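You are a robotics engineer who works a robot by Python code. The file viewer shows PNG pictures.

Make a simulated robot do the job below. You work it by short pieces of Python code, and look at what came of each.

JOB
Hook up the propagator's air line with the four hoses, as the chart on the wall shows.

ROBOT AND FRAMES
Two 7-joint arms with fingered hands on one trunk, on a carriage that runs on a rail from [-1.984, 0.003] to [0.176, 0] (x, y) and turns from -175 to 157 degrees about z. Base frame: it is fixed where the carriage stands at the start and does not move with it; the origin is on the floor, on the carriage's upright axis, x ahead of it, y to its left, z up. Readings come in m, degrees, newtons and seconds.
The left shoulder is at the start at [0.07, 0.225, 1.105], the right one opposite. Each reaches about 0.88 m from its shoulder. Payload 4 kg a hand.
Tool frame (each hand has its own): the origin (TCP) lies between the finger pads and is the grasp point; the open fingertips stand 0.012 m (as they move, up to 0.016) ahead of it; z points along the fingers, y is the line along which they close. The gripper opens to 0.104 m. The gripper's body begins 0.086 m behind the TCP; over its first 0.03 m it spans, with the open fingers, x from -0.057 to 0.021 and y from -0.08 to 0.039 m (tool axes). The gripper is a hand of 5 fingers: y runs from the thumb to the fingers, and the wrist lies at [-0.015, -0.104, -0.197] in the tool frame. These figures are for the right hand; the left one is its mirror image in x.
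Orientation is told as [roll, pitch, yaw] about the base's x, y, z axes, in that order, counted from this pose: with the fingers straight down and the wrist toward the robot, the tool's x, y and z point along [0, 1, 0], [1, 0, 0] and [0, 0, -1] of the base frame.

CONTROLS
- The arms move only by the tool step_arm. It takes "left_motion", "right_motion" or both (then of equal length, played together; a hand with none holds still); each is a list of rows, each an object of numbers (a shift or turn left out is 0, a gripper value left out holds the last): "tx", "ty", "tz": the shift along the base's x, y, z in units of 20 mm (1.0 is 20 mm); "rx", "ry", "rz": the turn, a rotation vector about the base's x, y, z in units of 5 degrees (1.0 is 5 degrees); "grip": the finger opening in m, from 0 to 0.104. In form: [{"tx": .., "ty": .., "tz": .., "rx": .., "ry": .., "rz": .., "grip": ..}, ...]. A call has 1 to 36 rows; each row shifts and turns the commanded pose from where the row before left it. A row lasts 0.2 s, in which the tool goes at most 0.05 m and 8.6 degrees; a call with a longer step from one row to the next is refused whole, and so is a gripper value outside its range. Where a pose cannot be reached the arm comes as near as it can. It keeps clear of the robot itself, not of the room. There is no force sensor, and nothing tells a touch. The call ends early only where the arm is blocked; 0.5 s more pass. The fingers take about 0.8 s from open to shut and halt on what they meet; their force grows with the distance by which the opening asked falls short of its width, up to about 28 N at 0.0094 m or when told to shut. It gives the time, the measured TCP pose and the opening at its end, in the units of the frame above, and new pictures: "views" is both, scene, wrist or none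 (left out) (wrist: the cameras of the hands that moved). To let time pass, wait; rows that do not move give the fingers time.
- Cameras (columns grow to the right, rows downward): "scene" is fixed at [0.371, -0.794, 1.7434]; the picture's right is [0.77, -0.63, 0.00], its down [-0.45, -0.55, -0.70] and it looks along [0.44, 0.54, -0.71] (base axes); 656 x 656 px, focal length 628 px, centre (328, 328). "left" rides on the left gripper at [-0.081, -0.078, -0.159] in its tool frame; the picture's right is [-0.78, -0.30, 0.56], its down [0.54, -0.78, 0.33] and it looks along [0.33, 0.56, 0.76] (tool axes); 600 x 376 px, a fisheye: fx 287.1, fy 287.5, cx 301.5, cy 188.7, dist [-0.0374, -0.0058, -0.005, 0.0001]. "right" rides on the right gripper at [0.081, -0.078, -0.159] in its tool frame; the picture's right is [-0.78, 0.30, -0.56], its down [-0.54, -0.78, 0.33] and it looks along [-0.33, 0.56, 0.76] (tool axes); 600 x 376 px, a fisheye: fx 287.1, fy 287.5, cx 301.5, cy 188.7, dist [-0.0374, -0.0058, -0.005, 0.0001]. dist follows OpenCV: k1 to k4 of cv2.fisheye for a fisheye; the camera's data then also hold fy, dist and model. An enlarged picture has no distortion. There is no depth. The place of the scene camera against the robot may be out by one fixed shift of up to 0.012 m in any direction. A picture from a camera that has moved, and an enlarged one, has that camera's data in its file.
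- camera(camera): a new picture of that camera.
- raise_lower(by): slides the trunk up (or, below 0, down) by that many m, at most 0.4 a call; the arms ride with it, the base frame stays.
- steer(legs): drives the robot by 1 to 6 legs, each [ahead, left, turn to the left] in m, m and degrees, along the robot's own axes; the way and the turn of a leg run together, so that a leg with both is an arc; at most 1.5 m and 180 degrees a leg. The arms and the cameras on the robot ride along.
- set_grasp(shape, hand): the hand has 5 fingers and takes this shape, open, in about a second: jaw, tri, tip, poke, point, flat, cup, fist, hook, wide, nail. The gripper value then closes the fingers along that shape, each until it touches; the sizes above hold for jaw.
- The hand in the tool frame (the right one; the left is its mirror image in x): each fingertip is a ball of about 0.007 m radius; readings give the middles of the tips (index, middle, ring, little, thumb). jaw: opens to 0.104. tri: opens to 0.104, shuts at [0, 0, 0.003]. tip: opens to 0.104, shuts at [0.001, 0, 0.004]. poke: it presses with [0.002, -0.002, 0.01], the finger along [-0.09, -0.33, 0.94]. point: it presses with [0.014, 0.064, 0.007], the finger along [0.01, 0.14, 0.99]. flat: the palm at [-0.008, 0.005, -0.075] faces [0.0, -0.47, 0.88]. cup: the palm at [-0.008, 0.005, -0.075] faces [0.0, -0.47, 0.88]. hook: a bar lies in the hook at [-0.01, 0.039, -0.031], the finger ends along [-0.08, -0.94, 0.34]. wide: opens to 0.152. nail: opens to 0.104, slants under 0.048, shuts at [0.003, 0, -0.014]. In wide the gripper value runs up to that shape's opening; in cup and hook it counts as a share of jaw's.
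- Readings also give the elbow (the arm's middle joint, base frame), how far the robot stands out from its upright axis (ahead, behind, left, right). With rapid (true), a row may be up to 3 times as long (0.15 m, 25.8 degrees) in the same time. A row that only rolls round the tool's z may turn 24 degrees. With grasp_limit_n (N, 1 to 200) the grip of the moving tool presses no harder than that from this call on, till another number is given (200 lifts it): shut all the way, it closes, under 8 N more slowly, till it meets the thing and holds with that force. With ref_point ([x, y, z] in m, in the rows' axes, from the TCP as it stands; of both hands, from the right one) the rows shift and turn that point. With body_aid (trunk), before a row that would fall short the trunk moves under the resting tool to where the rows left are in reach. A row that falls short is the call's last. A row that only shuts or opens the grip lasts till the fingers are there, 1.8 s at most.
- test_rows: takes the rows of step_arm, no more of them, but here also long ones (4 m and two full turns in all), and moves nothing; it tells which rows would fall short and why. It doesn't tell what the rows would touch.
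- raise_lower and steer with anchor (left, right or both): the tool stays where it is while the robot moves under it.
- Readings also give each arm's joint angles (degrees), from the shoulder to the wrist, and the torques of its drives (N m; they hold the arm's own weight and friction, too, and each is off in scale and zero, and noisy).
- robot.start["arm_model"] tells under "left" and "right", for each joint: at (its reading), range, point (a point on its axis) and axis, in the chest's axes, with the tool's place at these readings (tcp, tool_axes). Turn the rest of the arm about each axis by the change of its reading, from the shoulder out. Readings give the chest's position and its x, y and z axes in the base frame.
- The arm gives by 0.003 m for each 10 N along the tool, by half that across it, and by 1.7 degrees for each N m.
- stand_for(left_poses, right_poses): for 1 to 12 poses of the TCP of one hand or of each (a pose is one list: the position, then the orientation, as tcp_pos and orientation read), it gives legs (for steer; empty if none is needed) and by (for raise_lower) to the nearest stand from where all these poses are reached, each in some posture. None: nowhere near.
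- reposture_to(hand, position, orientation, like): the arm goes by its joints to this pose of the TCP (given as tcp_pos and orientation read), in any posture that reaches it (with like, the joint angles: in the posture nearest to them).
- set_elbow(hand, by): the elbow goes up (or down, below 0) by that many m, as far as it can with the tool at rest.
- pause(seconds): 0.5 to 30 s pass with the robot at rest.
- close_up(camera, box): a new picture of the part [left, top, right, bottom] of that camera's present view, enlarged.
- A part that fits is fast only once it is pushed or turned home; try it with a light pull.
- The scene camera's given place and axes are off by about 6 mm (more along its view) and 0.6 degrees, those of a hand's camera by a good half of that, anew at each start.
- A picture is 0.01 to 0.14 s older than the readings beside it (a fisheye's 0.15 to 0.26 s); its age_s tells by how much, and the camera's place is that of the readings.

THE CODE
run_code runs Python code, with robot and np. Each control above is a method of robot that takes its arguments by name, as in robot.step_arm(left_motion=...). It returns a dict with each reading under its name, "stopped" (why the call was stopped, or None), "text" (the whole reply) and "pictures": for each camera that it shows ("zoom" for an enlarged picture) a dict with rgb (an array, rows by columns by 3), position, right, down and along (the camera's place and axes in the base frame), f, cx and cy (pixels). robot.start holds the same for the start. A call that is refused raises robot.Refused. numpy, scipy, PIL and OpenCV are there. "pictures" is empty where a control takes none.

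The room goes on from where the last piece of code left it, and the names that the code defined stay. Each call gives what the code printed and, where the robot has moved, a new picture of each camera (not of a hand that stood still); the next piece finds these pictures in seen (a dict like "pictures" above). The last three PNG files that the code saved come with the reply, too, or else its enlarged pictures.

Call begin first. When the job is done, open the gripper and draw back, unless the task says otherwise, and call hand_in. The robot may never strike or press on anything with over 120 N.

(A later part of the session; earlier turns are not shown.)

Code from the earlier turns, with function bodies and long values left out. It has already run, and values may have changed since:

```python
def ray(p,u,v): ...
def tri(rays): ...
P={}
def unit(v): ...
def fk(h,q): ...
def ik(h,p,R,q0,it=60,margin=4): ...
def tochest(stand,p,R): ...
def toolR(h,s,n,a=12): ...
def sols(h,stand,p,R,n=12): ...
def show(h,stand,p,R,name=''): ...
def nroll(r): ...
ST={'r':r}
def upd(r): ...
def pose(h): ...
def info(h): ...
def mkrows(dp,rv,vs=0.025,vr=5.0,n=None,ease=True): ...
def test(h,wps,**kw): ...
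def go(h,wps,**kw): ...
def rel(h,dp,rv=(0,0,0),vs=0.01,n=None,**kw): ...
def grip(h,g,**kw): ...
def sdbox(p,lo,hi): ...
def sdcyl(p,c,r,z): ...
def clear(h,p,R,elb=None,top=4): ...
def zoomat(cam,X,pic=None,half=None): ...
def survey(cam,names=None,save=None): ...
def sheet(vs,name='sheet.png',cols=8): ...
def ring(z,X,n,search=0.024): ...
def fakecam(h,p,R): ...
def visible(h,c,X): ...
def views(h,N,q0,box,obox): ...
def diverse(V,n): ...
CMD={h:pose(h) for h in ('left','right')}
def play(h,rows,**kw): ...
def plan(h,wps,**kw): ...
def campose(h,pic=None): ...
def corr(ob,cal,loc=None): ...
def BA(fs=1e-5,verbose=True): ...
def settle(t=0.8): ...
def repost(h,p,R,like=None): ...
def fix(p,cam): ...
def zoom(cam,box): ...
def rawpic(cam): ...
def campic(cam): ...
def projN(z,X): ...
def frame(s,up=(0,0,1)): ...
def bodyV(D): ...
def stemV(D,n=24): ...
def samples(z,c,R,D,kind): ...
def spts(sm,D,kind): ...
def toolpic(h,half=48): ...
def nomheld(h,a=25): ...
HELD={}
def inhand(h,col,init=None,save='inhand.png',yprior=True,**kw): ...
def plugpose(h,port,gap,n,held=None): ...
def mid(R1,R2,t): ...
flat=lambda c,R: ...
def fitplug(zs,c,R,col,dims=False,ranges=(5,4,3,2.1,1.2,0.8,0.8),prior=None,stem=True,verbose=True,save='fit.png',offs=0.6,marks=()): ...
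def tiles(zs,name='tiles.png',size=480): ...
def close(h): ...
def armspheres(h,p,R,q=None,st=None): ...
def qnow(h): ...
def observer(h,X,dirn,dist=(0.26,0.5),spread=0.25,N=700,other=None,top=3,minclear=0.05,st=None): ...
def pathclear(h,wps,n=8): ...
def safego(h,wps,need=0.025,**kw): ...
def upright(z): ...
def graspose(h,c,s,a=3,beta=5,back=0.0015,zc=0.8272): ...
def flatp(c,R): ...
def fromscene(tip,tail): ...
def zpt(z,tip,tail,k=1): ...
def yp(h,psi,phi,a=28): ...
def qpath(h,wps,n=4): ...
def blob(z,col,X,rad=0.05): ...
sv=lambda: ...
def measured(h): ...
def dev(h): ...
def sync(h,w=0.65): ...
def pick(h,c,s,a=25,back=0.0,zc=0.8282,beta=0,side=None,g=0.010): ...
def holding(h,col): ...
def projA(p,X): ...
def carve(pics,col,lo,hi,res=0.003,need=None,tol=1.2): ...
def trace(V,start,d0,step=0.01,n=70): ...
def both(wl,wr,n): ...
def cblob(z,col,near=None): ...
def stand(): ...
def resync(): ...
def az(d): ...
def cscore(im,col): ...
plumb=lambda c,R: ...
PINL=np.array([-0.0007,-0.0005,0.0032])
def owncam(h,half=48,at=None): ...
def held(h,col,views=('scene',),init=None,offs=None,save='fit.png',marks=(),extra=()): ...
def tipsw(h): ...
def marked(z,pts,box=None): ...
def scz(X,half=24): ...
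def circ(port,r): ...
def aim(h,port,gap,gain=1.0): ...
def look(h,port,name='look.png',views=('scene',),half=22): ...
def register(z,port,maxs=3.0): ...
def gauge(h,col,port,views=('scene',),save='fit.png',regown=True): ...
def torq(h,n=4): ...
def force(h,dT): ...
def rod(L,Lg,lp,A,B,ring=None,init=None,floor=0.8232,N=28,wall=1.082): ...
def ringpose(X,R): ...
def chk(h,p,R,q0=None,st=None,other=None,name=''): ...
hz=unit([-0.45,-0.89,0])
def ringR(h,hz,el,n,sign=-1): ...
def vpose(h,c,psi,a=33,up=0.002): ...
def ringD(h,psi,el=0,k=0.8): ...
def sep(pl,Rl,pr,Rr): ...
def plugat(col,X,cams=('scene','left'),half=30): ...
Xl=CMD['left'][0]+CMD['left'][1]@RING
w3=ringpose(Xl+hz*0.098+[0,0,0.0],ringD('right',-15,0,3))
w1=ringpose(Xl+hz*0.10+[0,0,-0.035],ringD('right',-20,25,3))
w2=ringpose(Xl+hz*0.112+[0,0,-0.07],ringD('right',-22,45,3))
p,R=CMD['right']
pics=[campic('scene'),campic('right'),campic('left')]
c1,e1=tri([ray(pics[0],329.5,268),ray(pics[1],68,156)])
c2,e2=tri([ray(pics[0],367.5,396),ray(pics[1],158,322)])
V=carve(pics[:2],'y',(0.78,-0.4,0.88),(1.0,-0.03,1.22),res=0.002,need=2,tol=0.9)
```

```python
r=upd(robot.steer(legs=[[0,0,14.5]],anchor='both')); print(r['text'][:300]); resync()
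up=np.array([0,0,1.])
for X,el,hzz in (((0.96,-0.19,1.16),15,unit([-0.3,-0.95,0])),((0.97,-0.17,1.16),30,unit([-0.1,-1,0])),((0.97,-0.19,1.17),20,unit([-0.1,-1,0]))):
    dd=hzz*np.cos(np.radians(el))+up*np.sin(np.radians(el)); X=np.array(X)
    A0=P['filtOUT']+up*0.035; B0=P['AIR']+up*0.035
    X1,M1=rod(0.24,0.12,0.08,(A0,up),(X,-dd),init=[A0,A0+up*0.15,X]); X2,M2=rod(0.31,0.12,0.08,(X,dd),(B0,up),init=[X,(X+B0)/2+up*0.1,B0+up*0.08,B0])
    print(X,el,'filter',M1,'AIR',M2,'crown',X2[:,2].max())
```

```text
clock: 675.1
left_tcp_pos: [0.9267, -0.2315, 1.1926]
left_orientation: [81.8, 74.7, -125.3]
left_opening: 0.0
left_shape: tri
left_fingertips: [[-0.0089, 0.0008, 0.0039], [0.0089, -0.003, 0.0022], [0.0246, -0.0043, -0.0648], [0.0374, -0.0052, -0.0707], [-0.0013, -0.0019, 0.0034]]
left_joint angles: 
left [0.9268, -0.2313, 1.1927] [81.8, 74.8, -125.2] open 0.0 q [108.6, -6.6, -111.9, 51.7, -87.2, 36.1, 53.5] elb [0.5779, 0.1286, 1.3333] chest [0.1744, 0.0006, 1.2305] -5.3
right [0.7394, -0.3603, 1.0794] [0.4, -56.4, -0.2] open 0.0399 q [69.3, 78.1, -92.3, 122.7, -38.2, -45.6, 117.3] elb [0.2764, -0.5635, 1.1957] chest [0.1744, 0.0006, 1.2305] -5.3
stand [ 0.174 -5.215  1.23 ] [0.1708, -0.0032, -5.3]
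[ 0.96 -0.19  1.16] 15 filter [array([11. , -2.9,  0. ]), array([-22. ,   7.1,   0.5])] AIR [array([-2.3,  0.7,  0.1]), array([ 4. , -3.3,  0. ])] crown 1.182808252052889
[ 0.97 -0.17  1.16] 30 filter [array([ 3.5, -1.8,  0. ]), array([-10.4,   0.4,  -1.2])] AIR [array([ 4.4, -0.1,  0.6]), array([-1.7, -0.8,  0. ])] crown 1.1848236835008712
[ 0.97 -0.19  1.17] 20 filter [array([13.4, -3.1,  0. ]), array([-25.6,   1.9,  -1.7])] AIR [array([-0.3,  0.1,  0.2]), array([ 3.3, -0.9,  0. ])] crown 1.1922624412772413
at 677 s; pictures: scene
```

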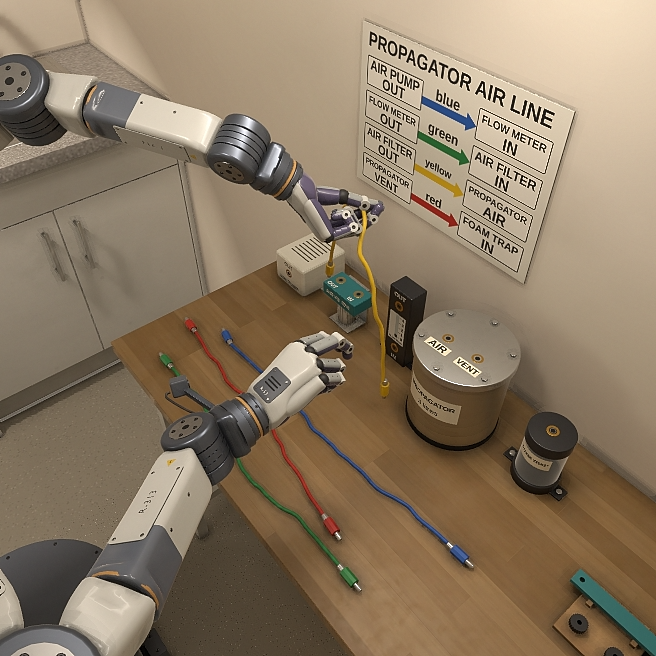

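```python
RG=np.array([0,0,-0.021])
RL5=ringR('left',hz,28,az(-33)+[0,0,0.05]); pL5=np.array([0.94,-0.185,1.215])-RL5@RG
qpath('left',[(pL5,RL5)]); safego('left',[(pL5,RL5)],vs=0.004,vr=1.2)
upd(robot.set_grasp(shape='tip',hand='right')); grip('right',0.034)
pg,Rg=vpose('right',(0.975,-0.08,0.98),-37)
wps=[(np.array([0.76,-0.2,1.03]),mid(CMD['right'][1],Rg,0.6)),(pg-az(-15)*0.10,Rg)]
qpath('right',wps); print(pathclear('right',wps)); info('right')
```

```text
q [ 99.   1. -90.  50. -94.  39.  46.] e 0.0000
path ((0.106, 'tcp', 'wall'), 0.144, 0.0001) reach
  q [ 71.  51. -90. 123.  -6. -60.  48.] e 0.0000
  q [ 73.  14. -89.  84.  11. -61.  12.] e 0.0000
((0.093, 'tcp', 'filt'), 0.1, 0.0)
right [0.7394, -0.3603, 1.0793] [0.4, -56.4, -0.2] open 0.0342 q [69.1, 78.1, -92.4, 122.6, -38.5, -45.7, 117.5] elb [0.2782, -0.566, 1.1992] chest [0.1745, -0.0004, 1.2317] -5.3
at 686 s; pictures: scene, right, left
```

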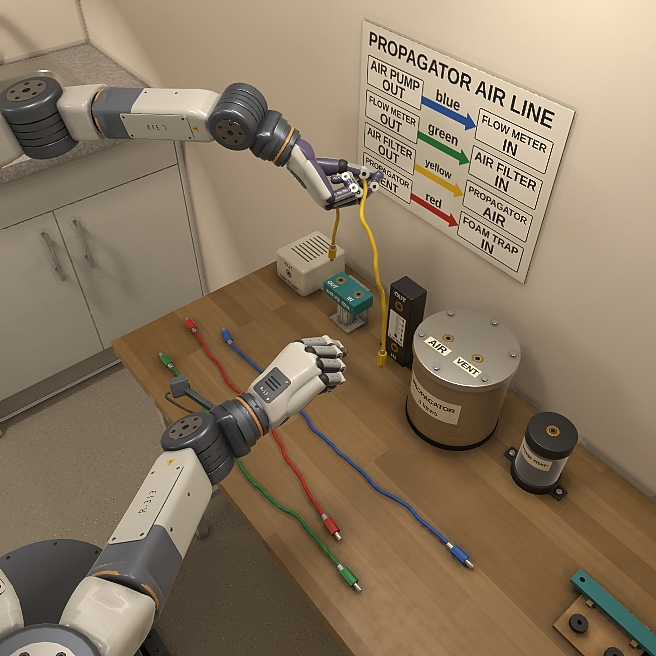

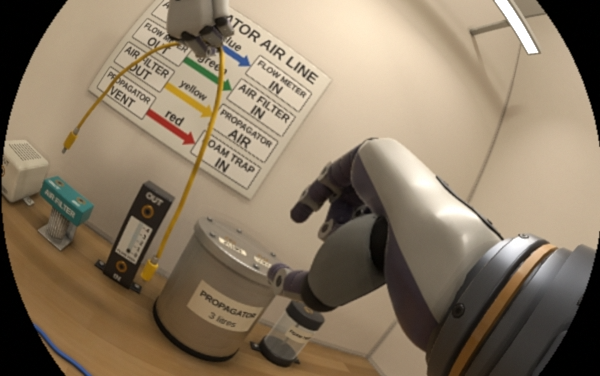

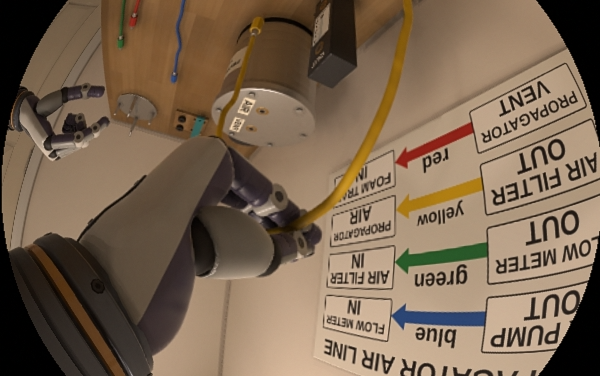

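```python
pics=[campic('scene'),campic('right')]
c1,e1=tri([ray(pics[0],332.5,252),ray(pics[1],69.5,142)]); print(c1,e1)
safego('right',wps,vs=0.02,vr=5); settle(1.5); sync('right'); info('right')
def hang(col,c0,cams=('scene','right'),R0=None,pw=0.15,save='fit.png',first=True):
    zs=[zoomat(c,c0,half=(24 if c=='scene' else 30)) for c in cams]
    c=c0
    if first: c,e=tri([ray(z,*cblob(z,col)) for z in zs]); print('blob',c,np.round(e,4))
    pr=lambda c,R:[R[0,0]/pw,R[1,0]/pw]
    c,R,_=fitplug(zs,c,R0 if R0 is not None else frame([0,0,-1],[1,0,0]),col,prior=pr,save=save,offs=[0.3 if k=='scene' else 0.5 for k in cams])
    u=R[:,2]; print('flat azimuth %.1f'%(np.degrees(np.arctan2(u[1],u[0]))%45))
    return c,R,zs
c1,R1,zs=hang('y',c1)
tiles([upright(z) for z in zs],size=600)
```

```text
[ 0.9771 -0.0701  0.9849] [0.0010684740831506626, 0.001068474083150786]
path ((0.093, 'tcp', 'filt'), 0.1, 0.0) reach
right sync [ 0.9 -0.6  0. ] [-0.08 -0.13 -0.12]
right [0.8775, -0.0528, 0.984] [-57.2, 0.0, 52.9] open 0.0341 q [89.3, 11.7, -110.0, 84.5, 19.5, -57.6, 29.7] elb [0.5529, -0.3129, 1.2129] chest [0.1748, 0.0006, 1.2241] -5.3
blob [ 0.9727 -0.0733  0.9877] [0.002 0.002]
plug y c [ 0.9751 -0.0718  0.9891] s [ 0.0703  0.1834 -0.9805] up [0.9887 0.1177 0.0928] n 143 med 0.12 off [[0.1, 0.3], [0.7, -0.3]] 
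flat azimuth 6.8
at 693 s; pictures: scene, right, fit.png, tiles.png
```

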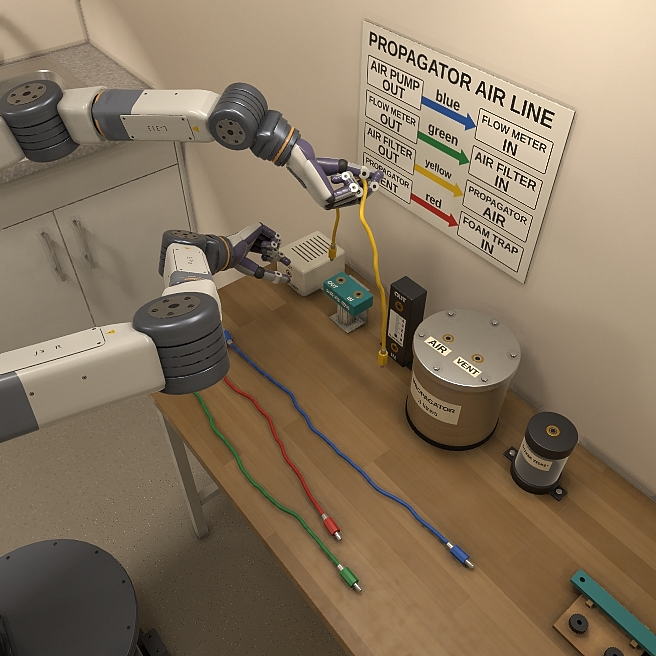

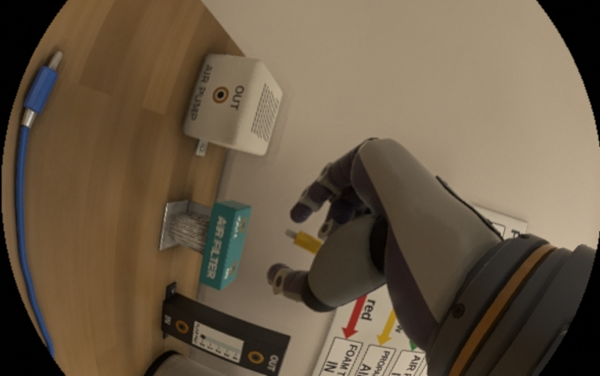

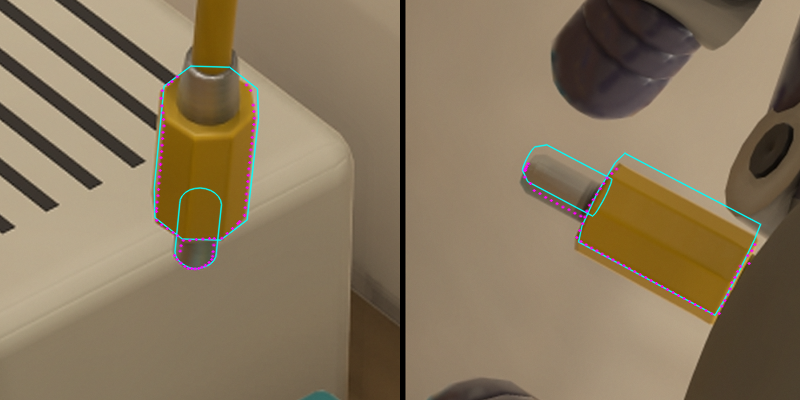

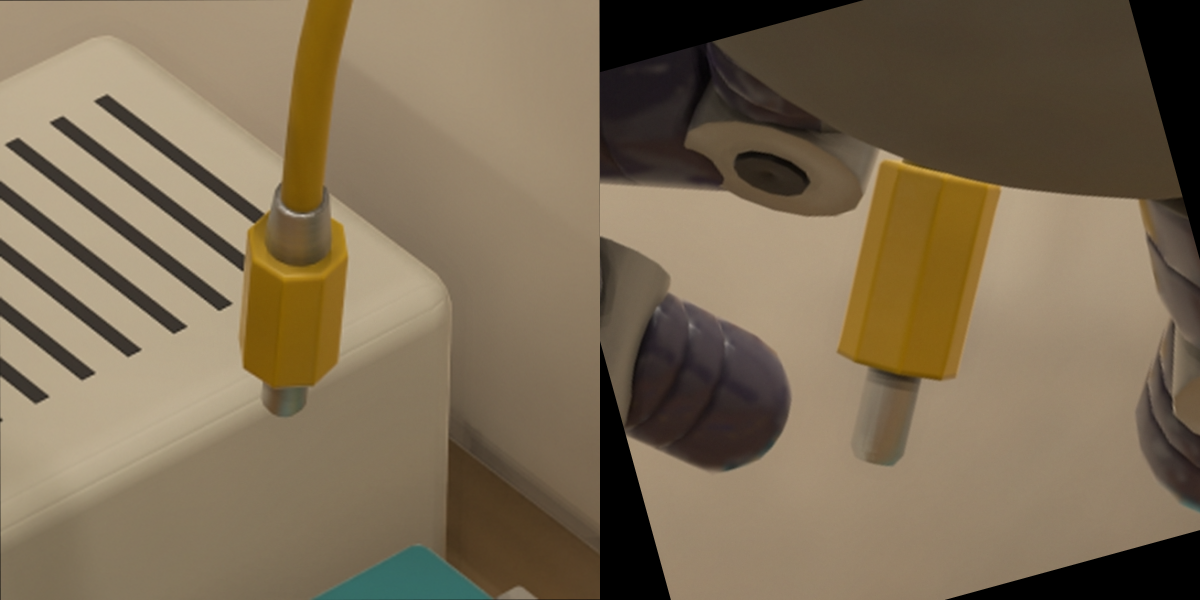

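```python
def cscore(im,col):
    im=im.astype('f4'); R,G,B=im[...,0],im[...,1],im[...,2]; s=R+G+B+25
    if col=='y': return ((G-B)/s-0.215)/0.1
    if col=='Y': return ((G-B)/s-0.155)/0.1
    return {'b':((B-R)/s-0.03)/0.2,'g':((G-R)/s-0.02)/0.15,'r':((R-G)/s-0.27)/0.17}[col]
c1,R1,zs=hang('Y',c1,R0=R1,first=False,pw=0.3)
def hpose(h,c,s,psi,a=33,up=0.002):
    R=toolR(h,s,az(psi),a); pin=PINL*np.array([1 if h=='left' else -1,1,1])
    return np.array(c,float)-unit(s)*up-R@pin,R
pg,Rg=hpose('right',c1,R1[:,0],-38)
nn=unit(Rg[:,2]-R1[:,0]*(Rg[:,2]@R1[:,0]))
safego('right',[(pg-nn*0.04,Rg),(pg-nn*0.015,Rg)],vs=0.01,vr=3); settle(1.0); sync('right')
c1,R1,zs=hang('Y',c1,R0=R1,first=False,pw=0.3,save='fit2.png')
```

```text
plug Y c [ 0.9737 -0.0727  0.9897] s [ 0.0987  0.1896 -0.9769] up [ 0.9882 -0.1341  0.0738] n 175 med 0.11 off [[-0.0, -0.0], [-0.0, 0.1]] 
flat azimuth 37.3
path ((0.064, 'tcp', 'filt'), 0.096, 0.0001) reach
right sync [-0.1  1.5 -1.8] [-0.1  -0.01  0.27]
plug Y c [ 0.9748 -0.072   0.9892] s [ 0.0998  0.1878 -0.9771] up [ 0.9947 -0.0445  0.093 ] n 174 med 0.16 off [[-0.0, 0.2], [0.5, -0.1]] 
flat azimuth 42.4
at 696 s; pictures: scene, right, fit.png, fit2.png
```

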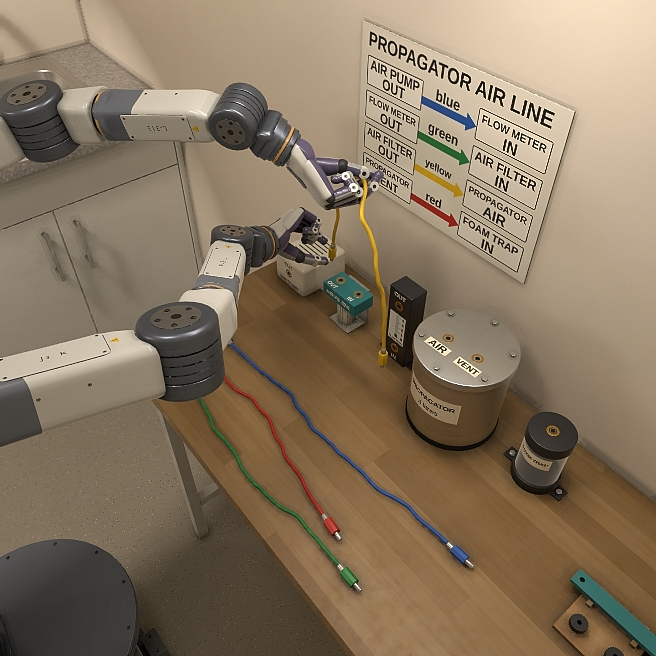

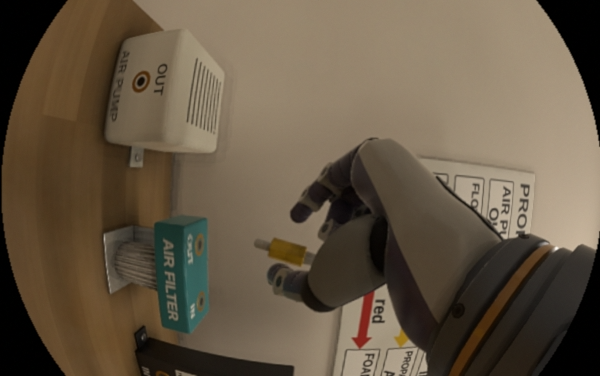

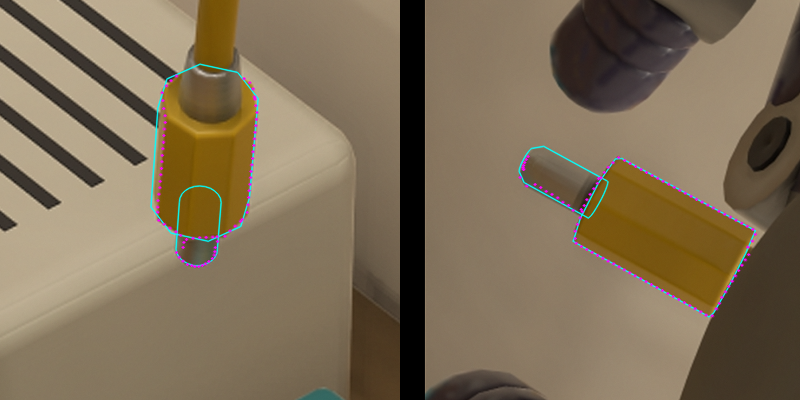

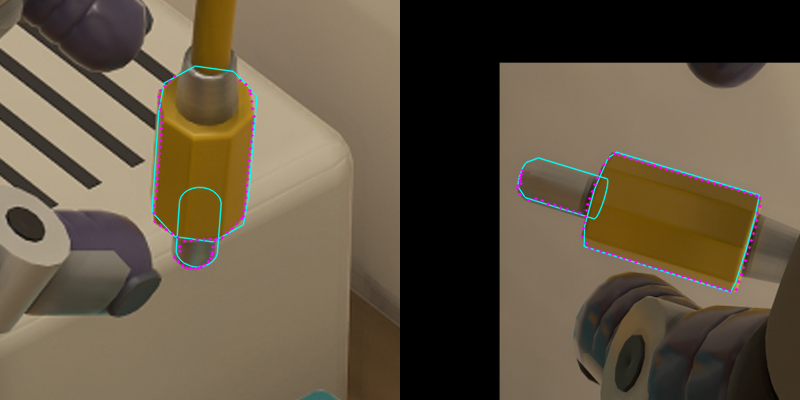

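```python
def softclose(h,steps=(0.026,0.020,0.0168,0.0137,0.0106),pics=True):
    zs=[]
    for g in steps:
        play(h,[{'grip':g},{}]); settle(0.9); ft=ST['r'][h+'_fingertips']; print(g,ST['r'][h+'_opening'],ft[0],ft[4])
        if pics: zs.append(toolpic(h))
    return zs
pg,Rg=hpose('right',c1,R1[:,0],-31)
go('right',[(pg,Rg)],vs=0.004,vr=2); settle(1.0); dev('right')
HELD['right']=(Rg.T@(c1-pg),Rg.T@R1)
z0=toolpic('right'); zs=softclose('right',(0.026,0.020))
tiles([z0]+zs+[marked(scz(c1,22),tipsw('right'))],size=450)
```

```text
right dev [0.4 0.3 0.7] [ 0.29  0.21 -0.12]
0.026 0.0269 [0.0008, 0.0203, 0.0044] [0.0004, -0.0204, 0.0031]
0.02 0.0208 [0.0008, 0.017, 0.0045] [0.0001, -0.0181, 0.0027]
at 704 s; pictures: scene, right, tiles.png
```

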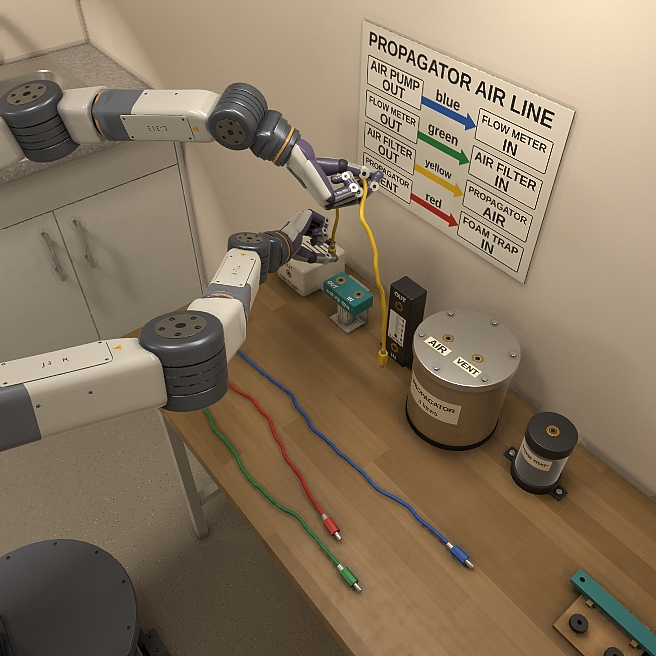

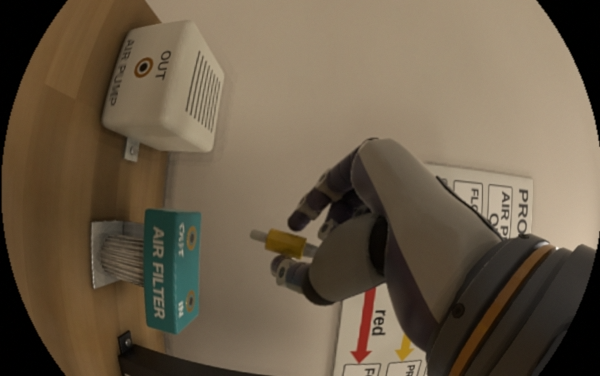

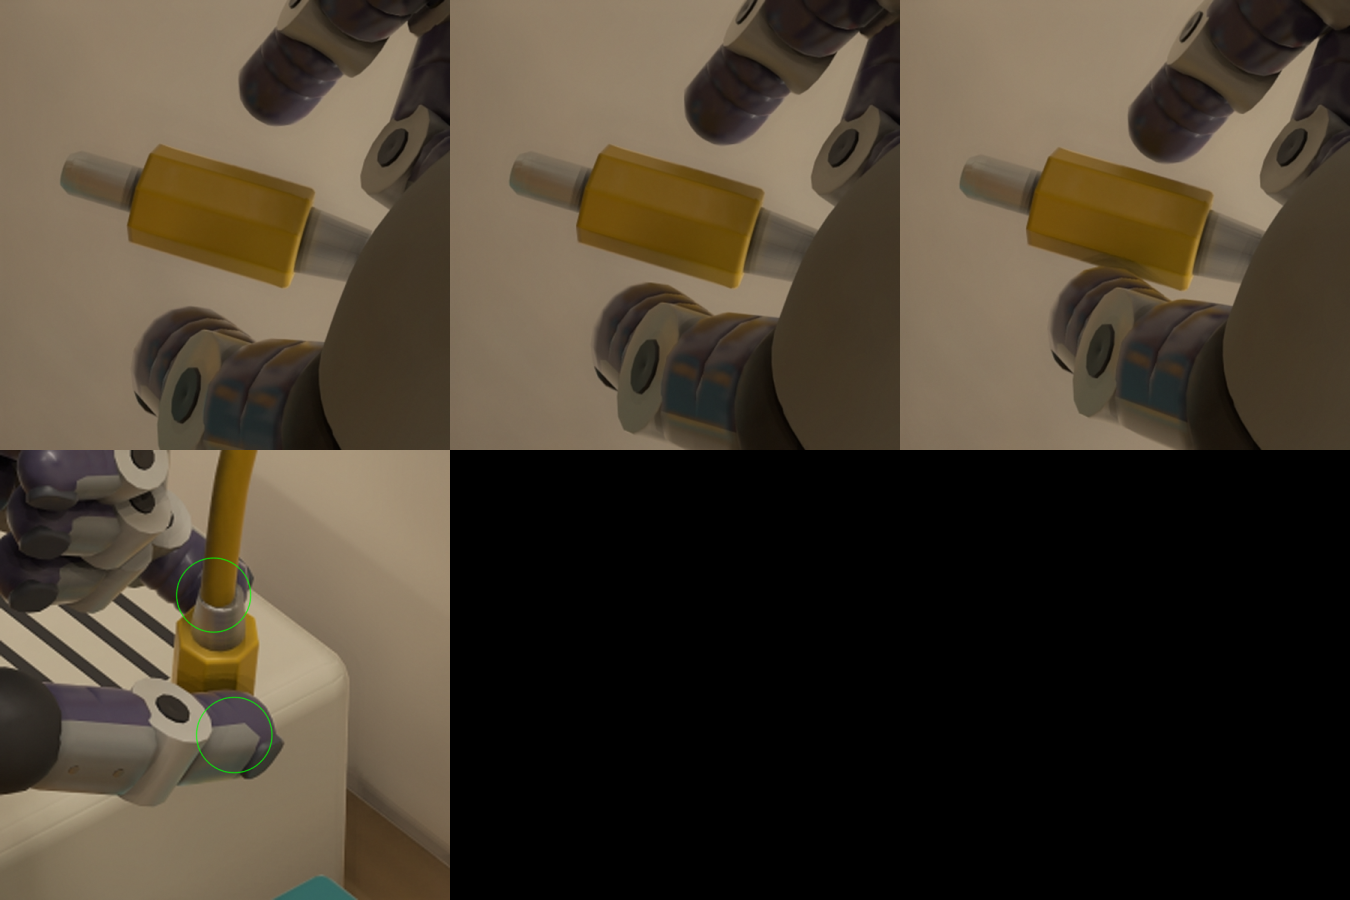

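```python
zs=softclose('right',(0.0168,0.0137,0.0106))
tiles(zs+[marked(scz(c1,22),tipsw('right'))],size=450)
c,Rr=held('right','Y')
for psi in (-40,-50,-60,-70):
    chk('right',*vpose('right',P['filtOUT']+[0,0,0.0125],psi),name=str(psi))
```

```text
0.0168 0.0138 [0.0007, 0.0115, 0.0033] [0.0001, -0.0148, 0.0024]
0.0137 0.0114 [0.0007, 0.013, 0.0041] [-0.0003, -0.014, 0.003]
0.0106 0.0116 [-0.0001, 0.0135, 0.0044] [0.0002, -0.0136, 0.0036]
plug Y c [ 0.9773 -0.0729  0.9892] s [ 0.1335  0.1674 -0.9768] up [0.9907 0.0029 0.1359] n 128 med 0.11 off [[-0.3, 0.1], [0.0, -0.1]] 
held c [1.  0.  6.5] tilt 35.3 side -0.0 tip [ 0.9808 -0.0685  0.9636]
-40 [ 0.99  -0.077  0.929] q [ 73.  -0. -91.  43.  14. -37.   8.] e 0.0000 other 0.114 [(0.017, 'thb2', 'filt'), (0.026, 'pip1', 'filt')]
-50 [ 0.99  -0.076  0.929] q [ 73.  -8. -90.  32.  12. -44.  13.] e 0.0001 other 0.122 [(0.017, 'thb2', 'filt'), (0.026, 'pip1', 'filt')]
-60 [ 0.991 -0.076  0.929] q [ 73. -20. -83.   5.   7. -40.  14.] e 0.0275 other 0.118 [(0.017, 'thb2', 'filt'), (0.025, 'pip1', 'filt')]
-70 [ 0.991 -0.076  0.929] q [ 73. -20. -89.   5.  12. -45.  19.] e 0.0285 other 0.117 [(0.017, 'thb2', 'filt'), (0.023, 'pip1', 'filt')]
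at 709 s; pictures: scene, right, tiles.png, fit.png
```

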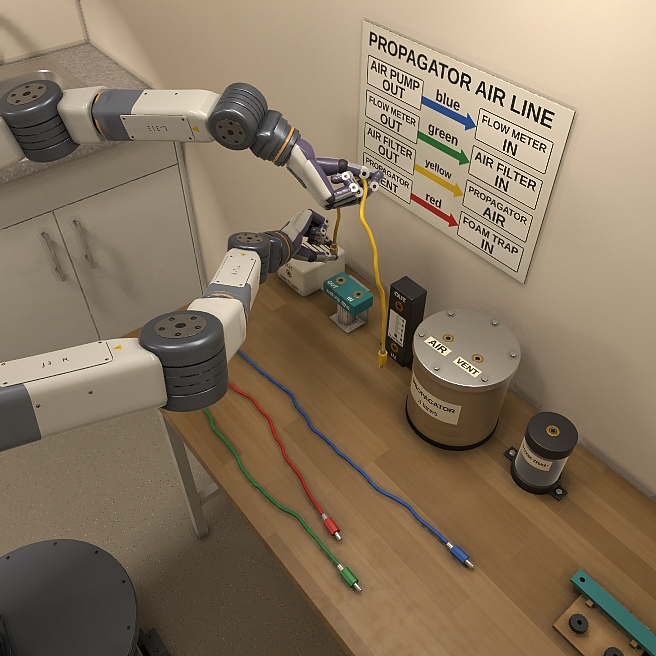

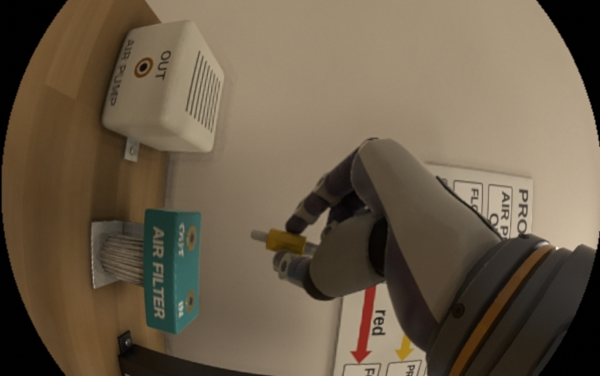

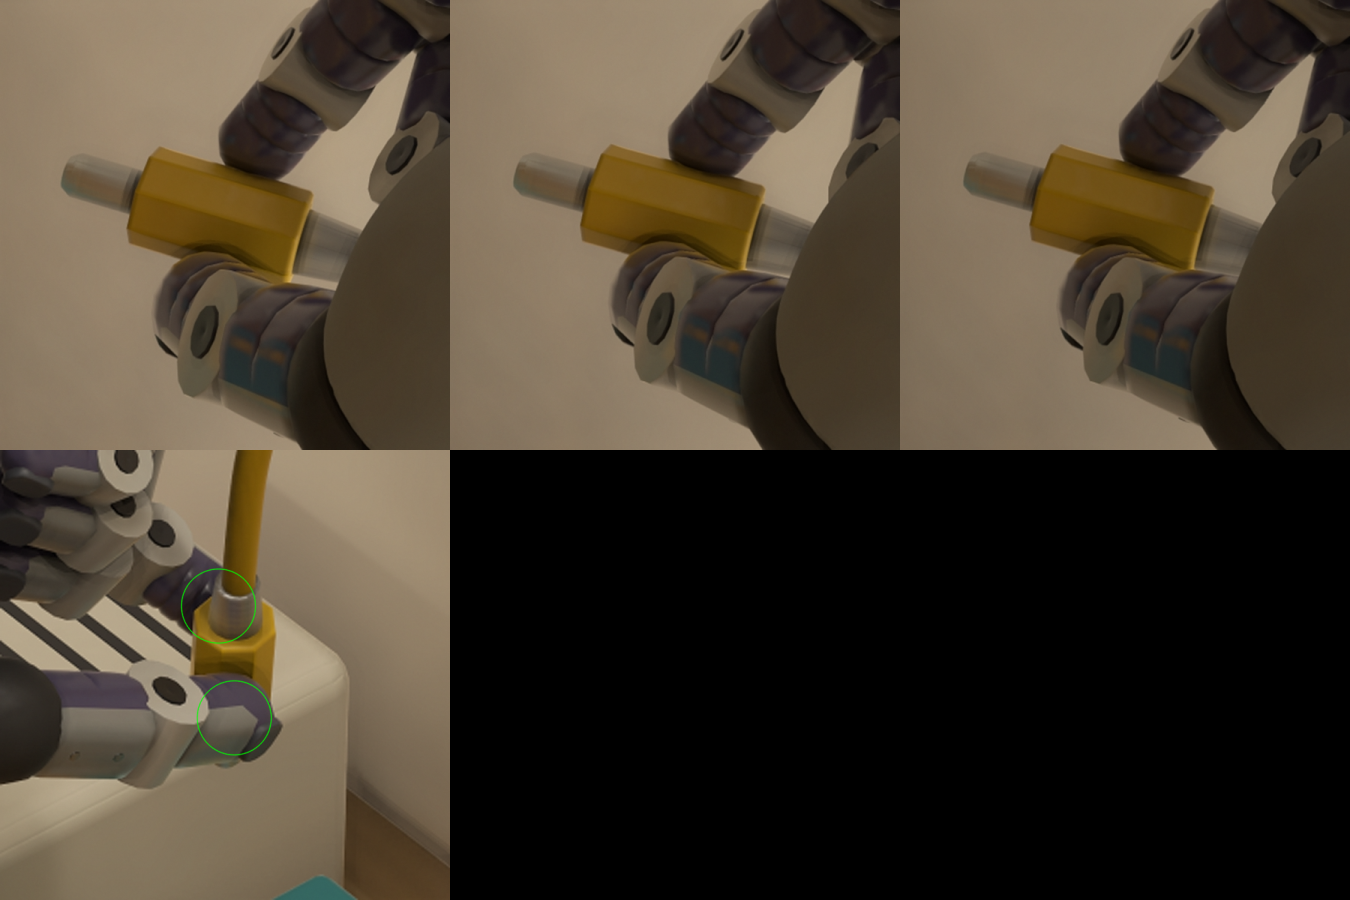

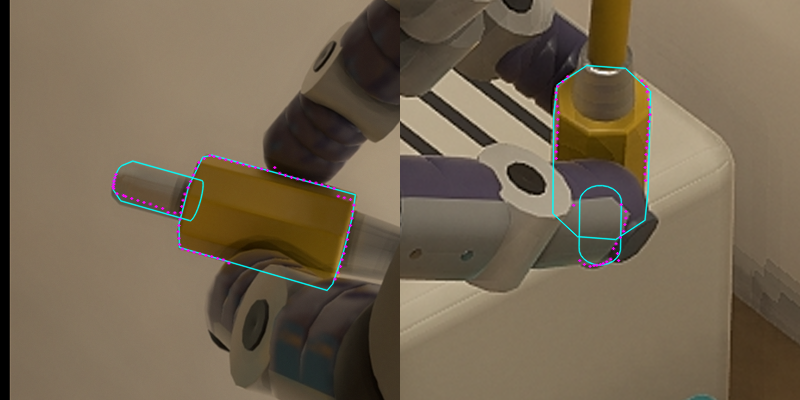

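```python
play('right',[{'grip':0.0137},{},{'grip':0.021},{},{}]); settle(1.2)
nn=unit(Rg[:,2]-R1[:,0]*(Rg[:,2]@R1[:,0]))
c,Rr=held('right','Y',save='fit0.png')
rel('right',nn*0.002,n=3); settle(0.8)
zs=softclose('right',(0.0178,0.0145,0.0112))
tiles(zs+[marked(scz(c1,22),tipsw('right'))],size=450)
c,Rr=held('right','Y')
```

```text
plug Y c [ 0.975  -0.0725  0.989 ] s [ 0.1655  0.1699 -0.9715] up [ 0.986  -0.0082  0.1666] n 138 med 0.08 off [[-0.2, 0.3], [-0.0, -0.0]] 
held c [ 2.2 -0.8  4.7] tilt 36.8 side 1.1 tip [ 0.9794 -0.0681  0.9635]
0.0178 0.0199 [-0.0006, 0.0161, 0.0035] [0.0005, -0.017, 0.0029]
0.0145 0.015 [0.0015, 0.0126, 0.0043] [0.0, -0.0132, 0.0027]
0.0112 0.0148 [0.001, 0.0127, 0.0038] [-0.0004, -0.013, 0.003]
plug Y c [ 0.9758 -0.0705  0.9891] s [ 0.1646  0.1552 -0.9741] up [0.9843 0.0381 0.1724] n 130 med 0.12 off [[-0.4, 0.3], [-0.0, -0.1]] 
held c [3.8 1.3 2.9] tilt 37.1 side 0.3 tip [ 0.9801 -0.0665  0.9636]
at 720 s; pictures: scene, right, fit0.png, tiles.png, fit.png
```

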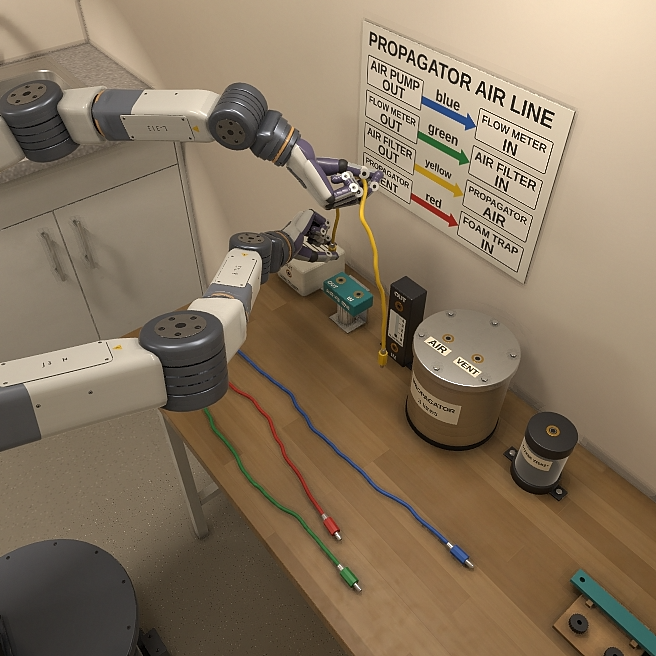

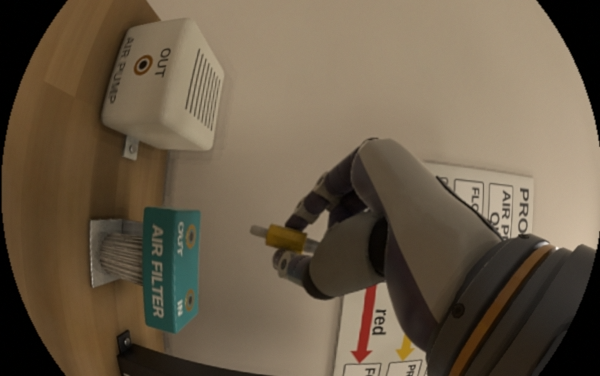

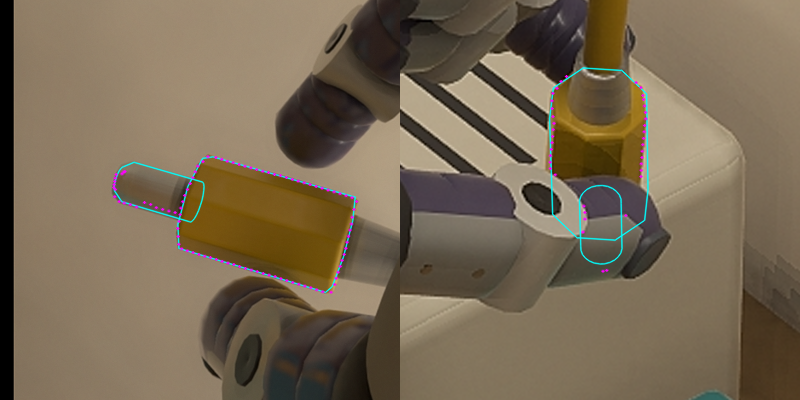

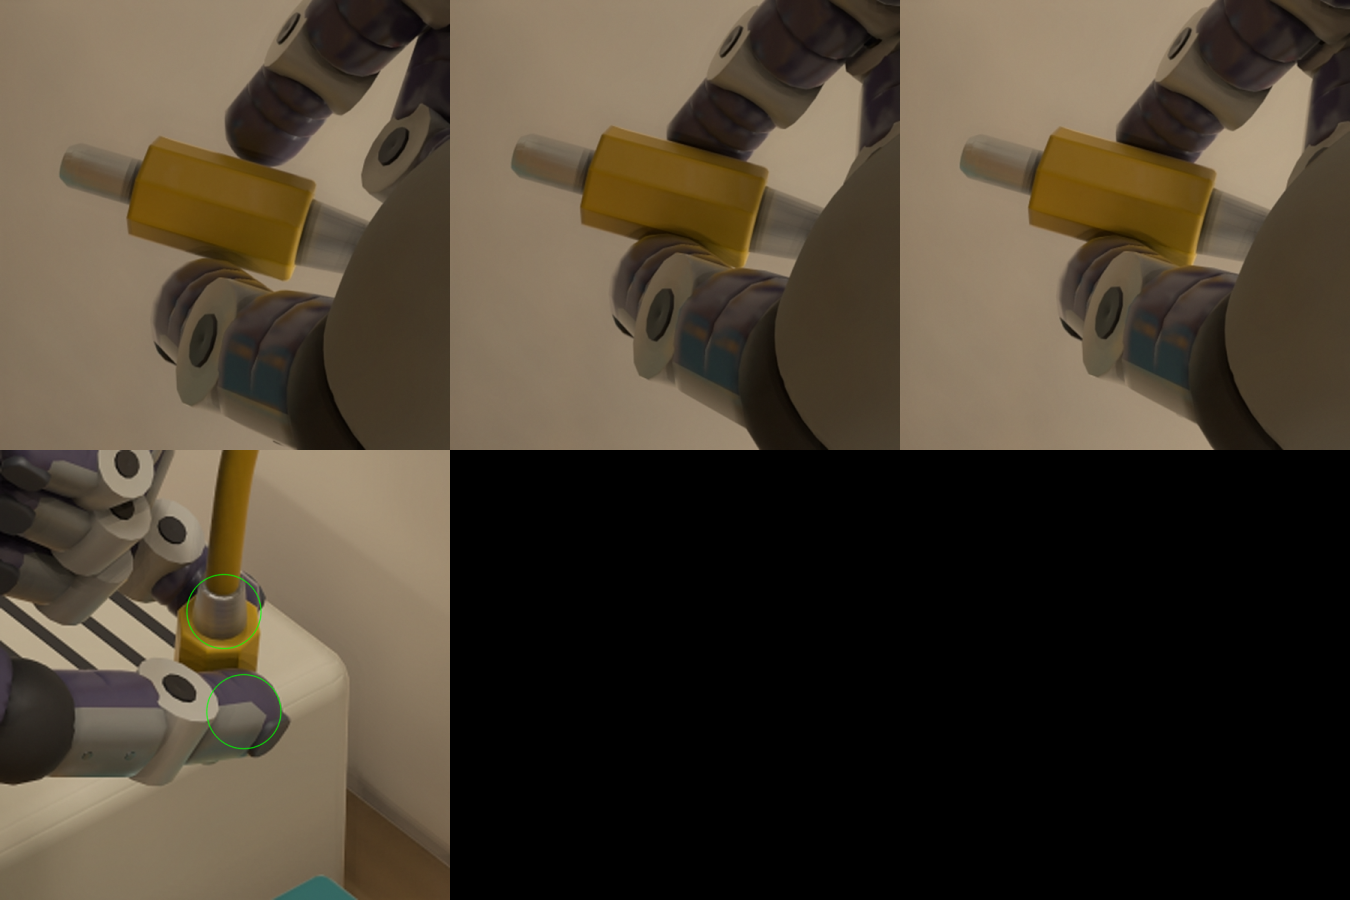

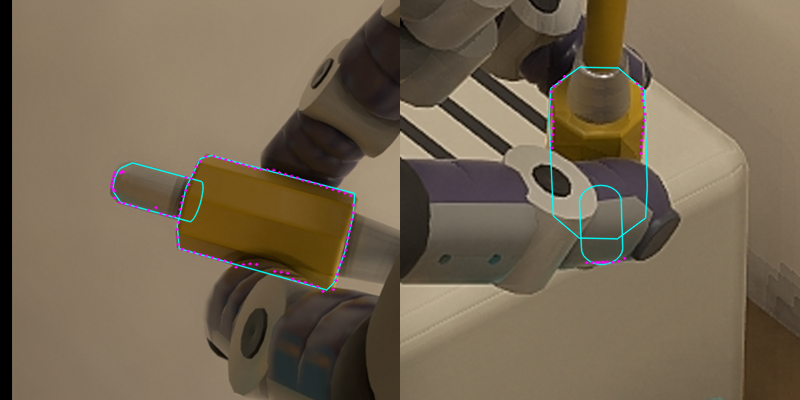

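```python
# keep the tilt that was fitted while the stem was in sight
p,R=CMD['right']; HELD['right']=(HELD['right'][0],R.T@frame(unit(R1[:,0]*2+Rr[:,0]),Rr[:,2]))
pt,Rt=plugpose('right','filtOUT',0.014,az(-48))
cw=p+R@HELD['right'][0]; ct=pt+Rt@HELD['right'][0]
pl=CMD['left'][0]+(ct-cw)+[0.006,0.019,0.008]
print(sep(pl,CMD['left'][1],pt,Rt))
both([(pl,None)],[(pt,Rt)],[14]); settle(1.0); sync('right'); info('right')
zs=look('right','filtOUT')
```

```text
(0.075, np.float64(0.0), array([ 95.,   0., -87.,  45., -93.,  38.,  39.]), array([ 77.,  -4., -94.,  40.,  21., -45.,  12.]))
right sync [ 1.3 -0.7  0. ] [ 0.09  0.05 -0.23]
right [0.9911, -0.0801, 0.9559] [-55.6, 0.1, 41.9] open 0.012 q [81.2, -4.9, -105.5, 39.0, 28.5, -42.8, 17.1] elb [0.5601, -0.2133, 1.1652] chest [0.1751, -0.0001, 1.2249] -5.3
at 725 s; pictures: scene, right, left, look.png
```

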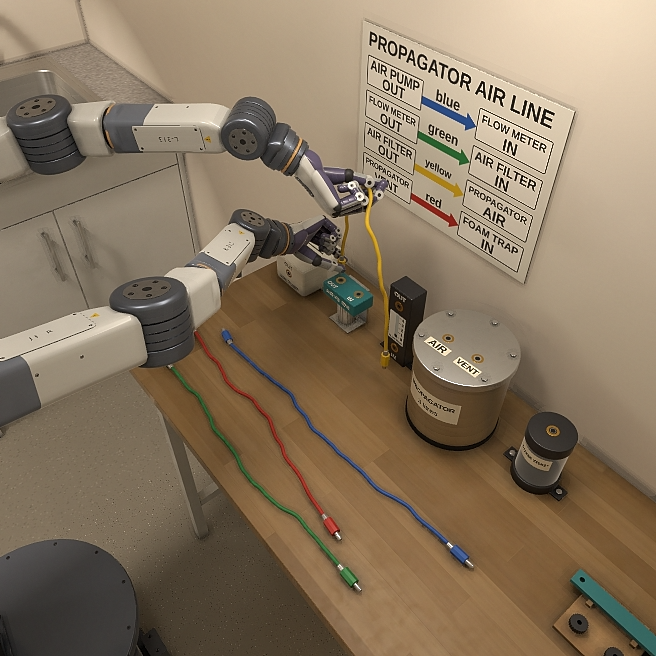

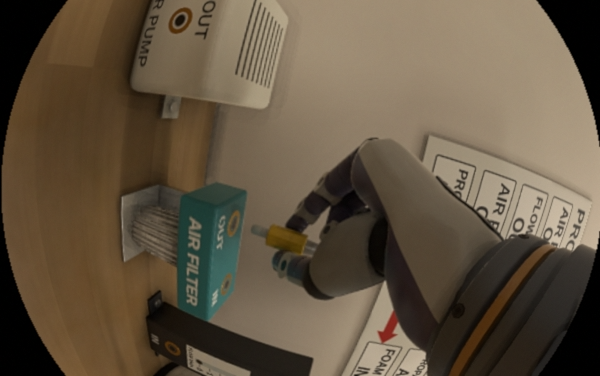

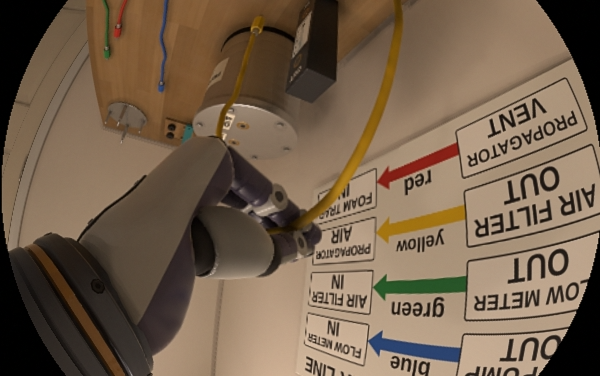

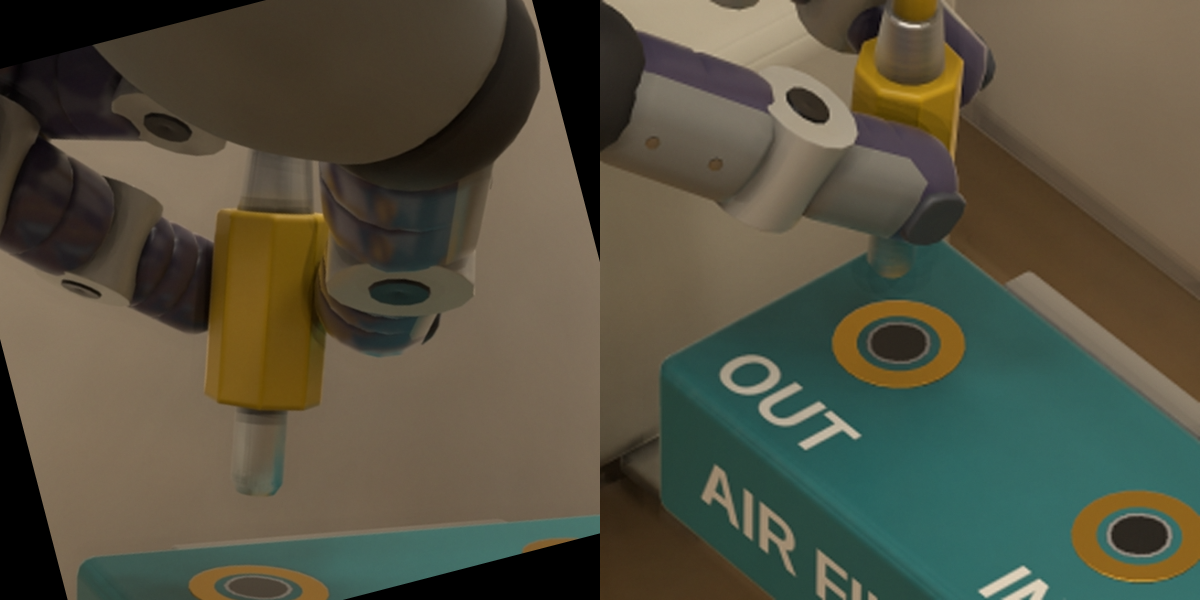

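```python
c,Rr=held('right','Y',save='fit0.png')
pt,Rt=aim('right','filtOUT',0.003); dp=pt-CMD['right'][0]; print(dp)
both([(CMD['left'][0]+[0,0,dp[2]],None)],[(pt,Rt)],[8]); settle(0.8)
e=gauge('right','Y','filtOUT')
zs=look('right','filtOUT')
```

```text
plug Y c [ 0.9905 -0.079   0.9532] s [-0.0179  0.0345 -0.9992] up [ 0.9421 -0.3342 -0.0284] n 153 med 0.13 off [[0.1, -0.1], [0.1, -0.0]] 
held c [ 3.9 -0.2  1.4] tilt 32.3 side 0.7 tip [ 0.99   -0.0781  0.927 ]
[ 0.001   0.0006 -0.0118]
 reg (np.float64(-0.07), np.float64(1.33), 0.169) True
 reg (np.float64(-0.14), np.float64(-0.14), 0.176) True
held c [3.7 2.1 2.9] tilt 34.7 side 4.8 s [ 0.083  0.017 -0.996] TIP-PORT [4.7 1.  2.4]
at 729 s; pictures: scene, right, left, fit0.png, fit.png, look.png
```

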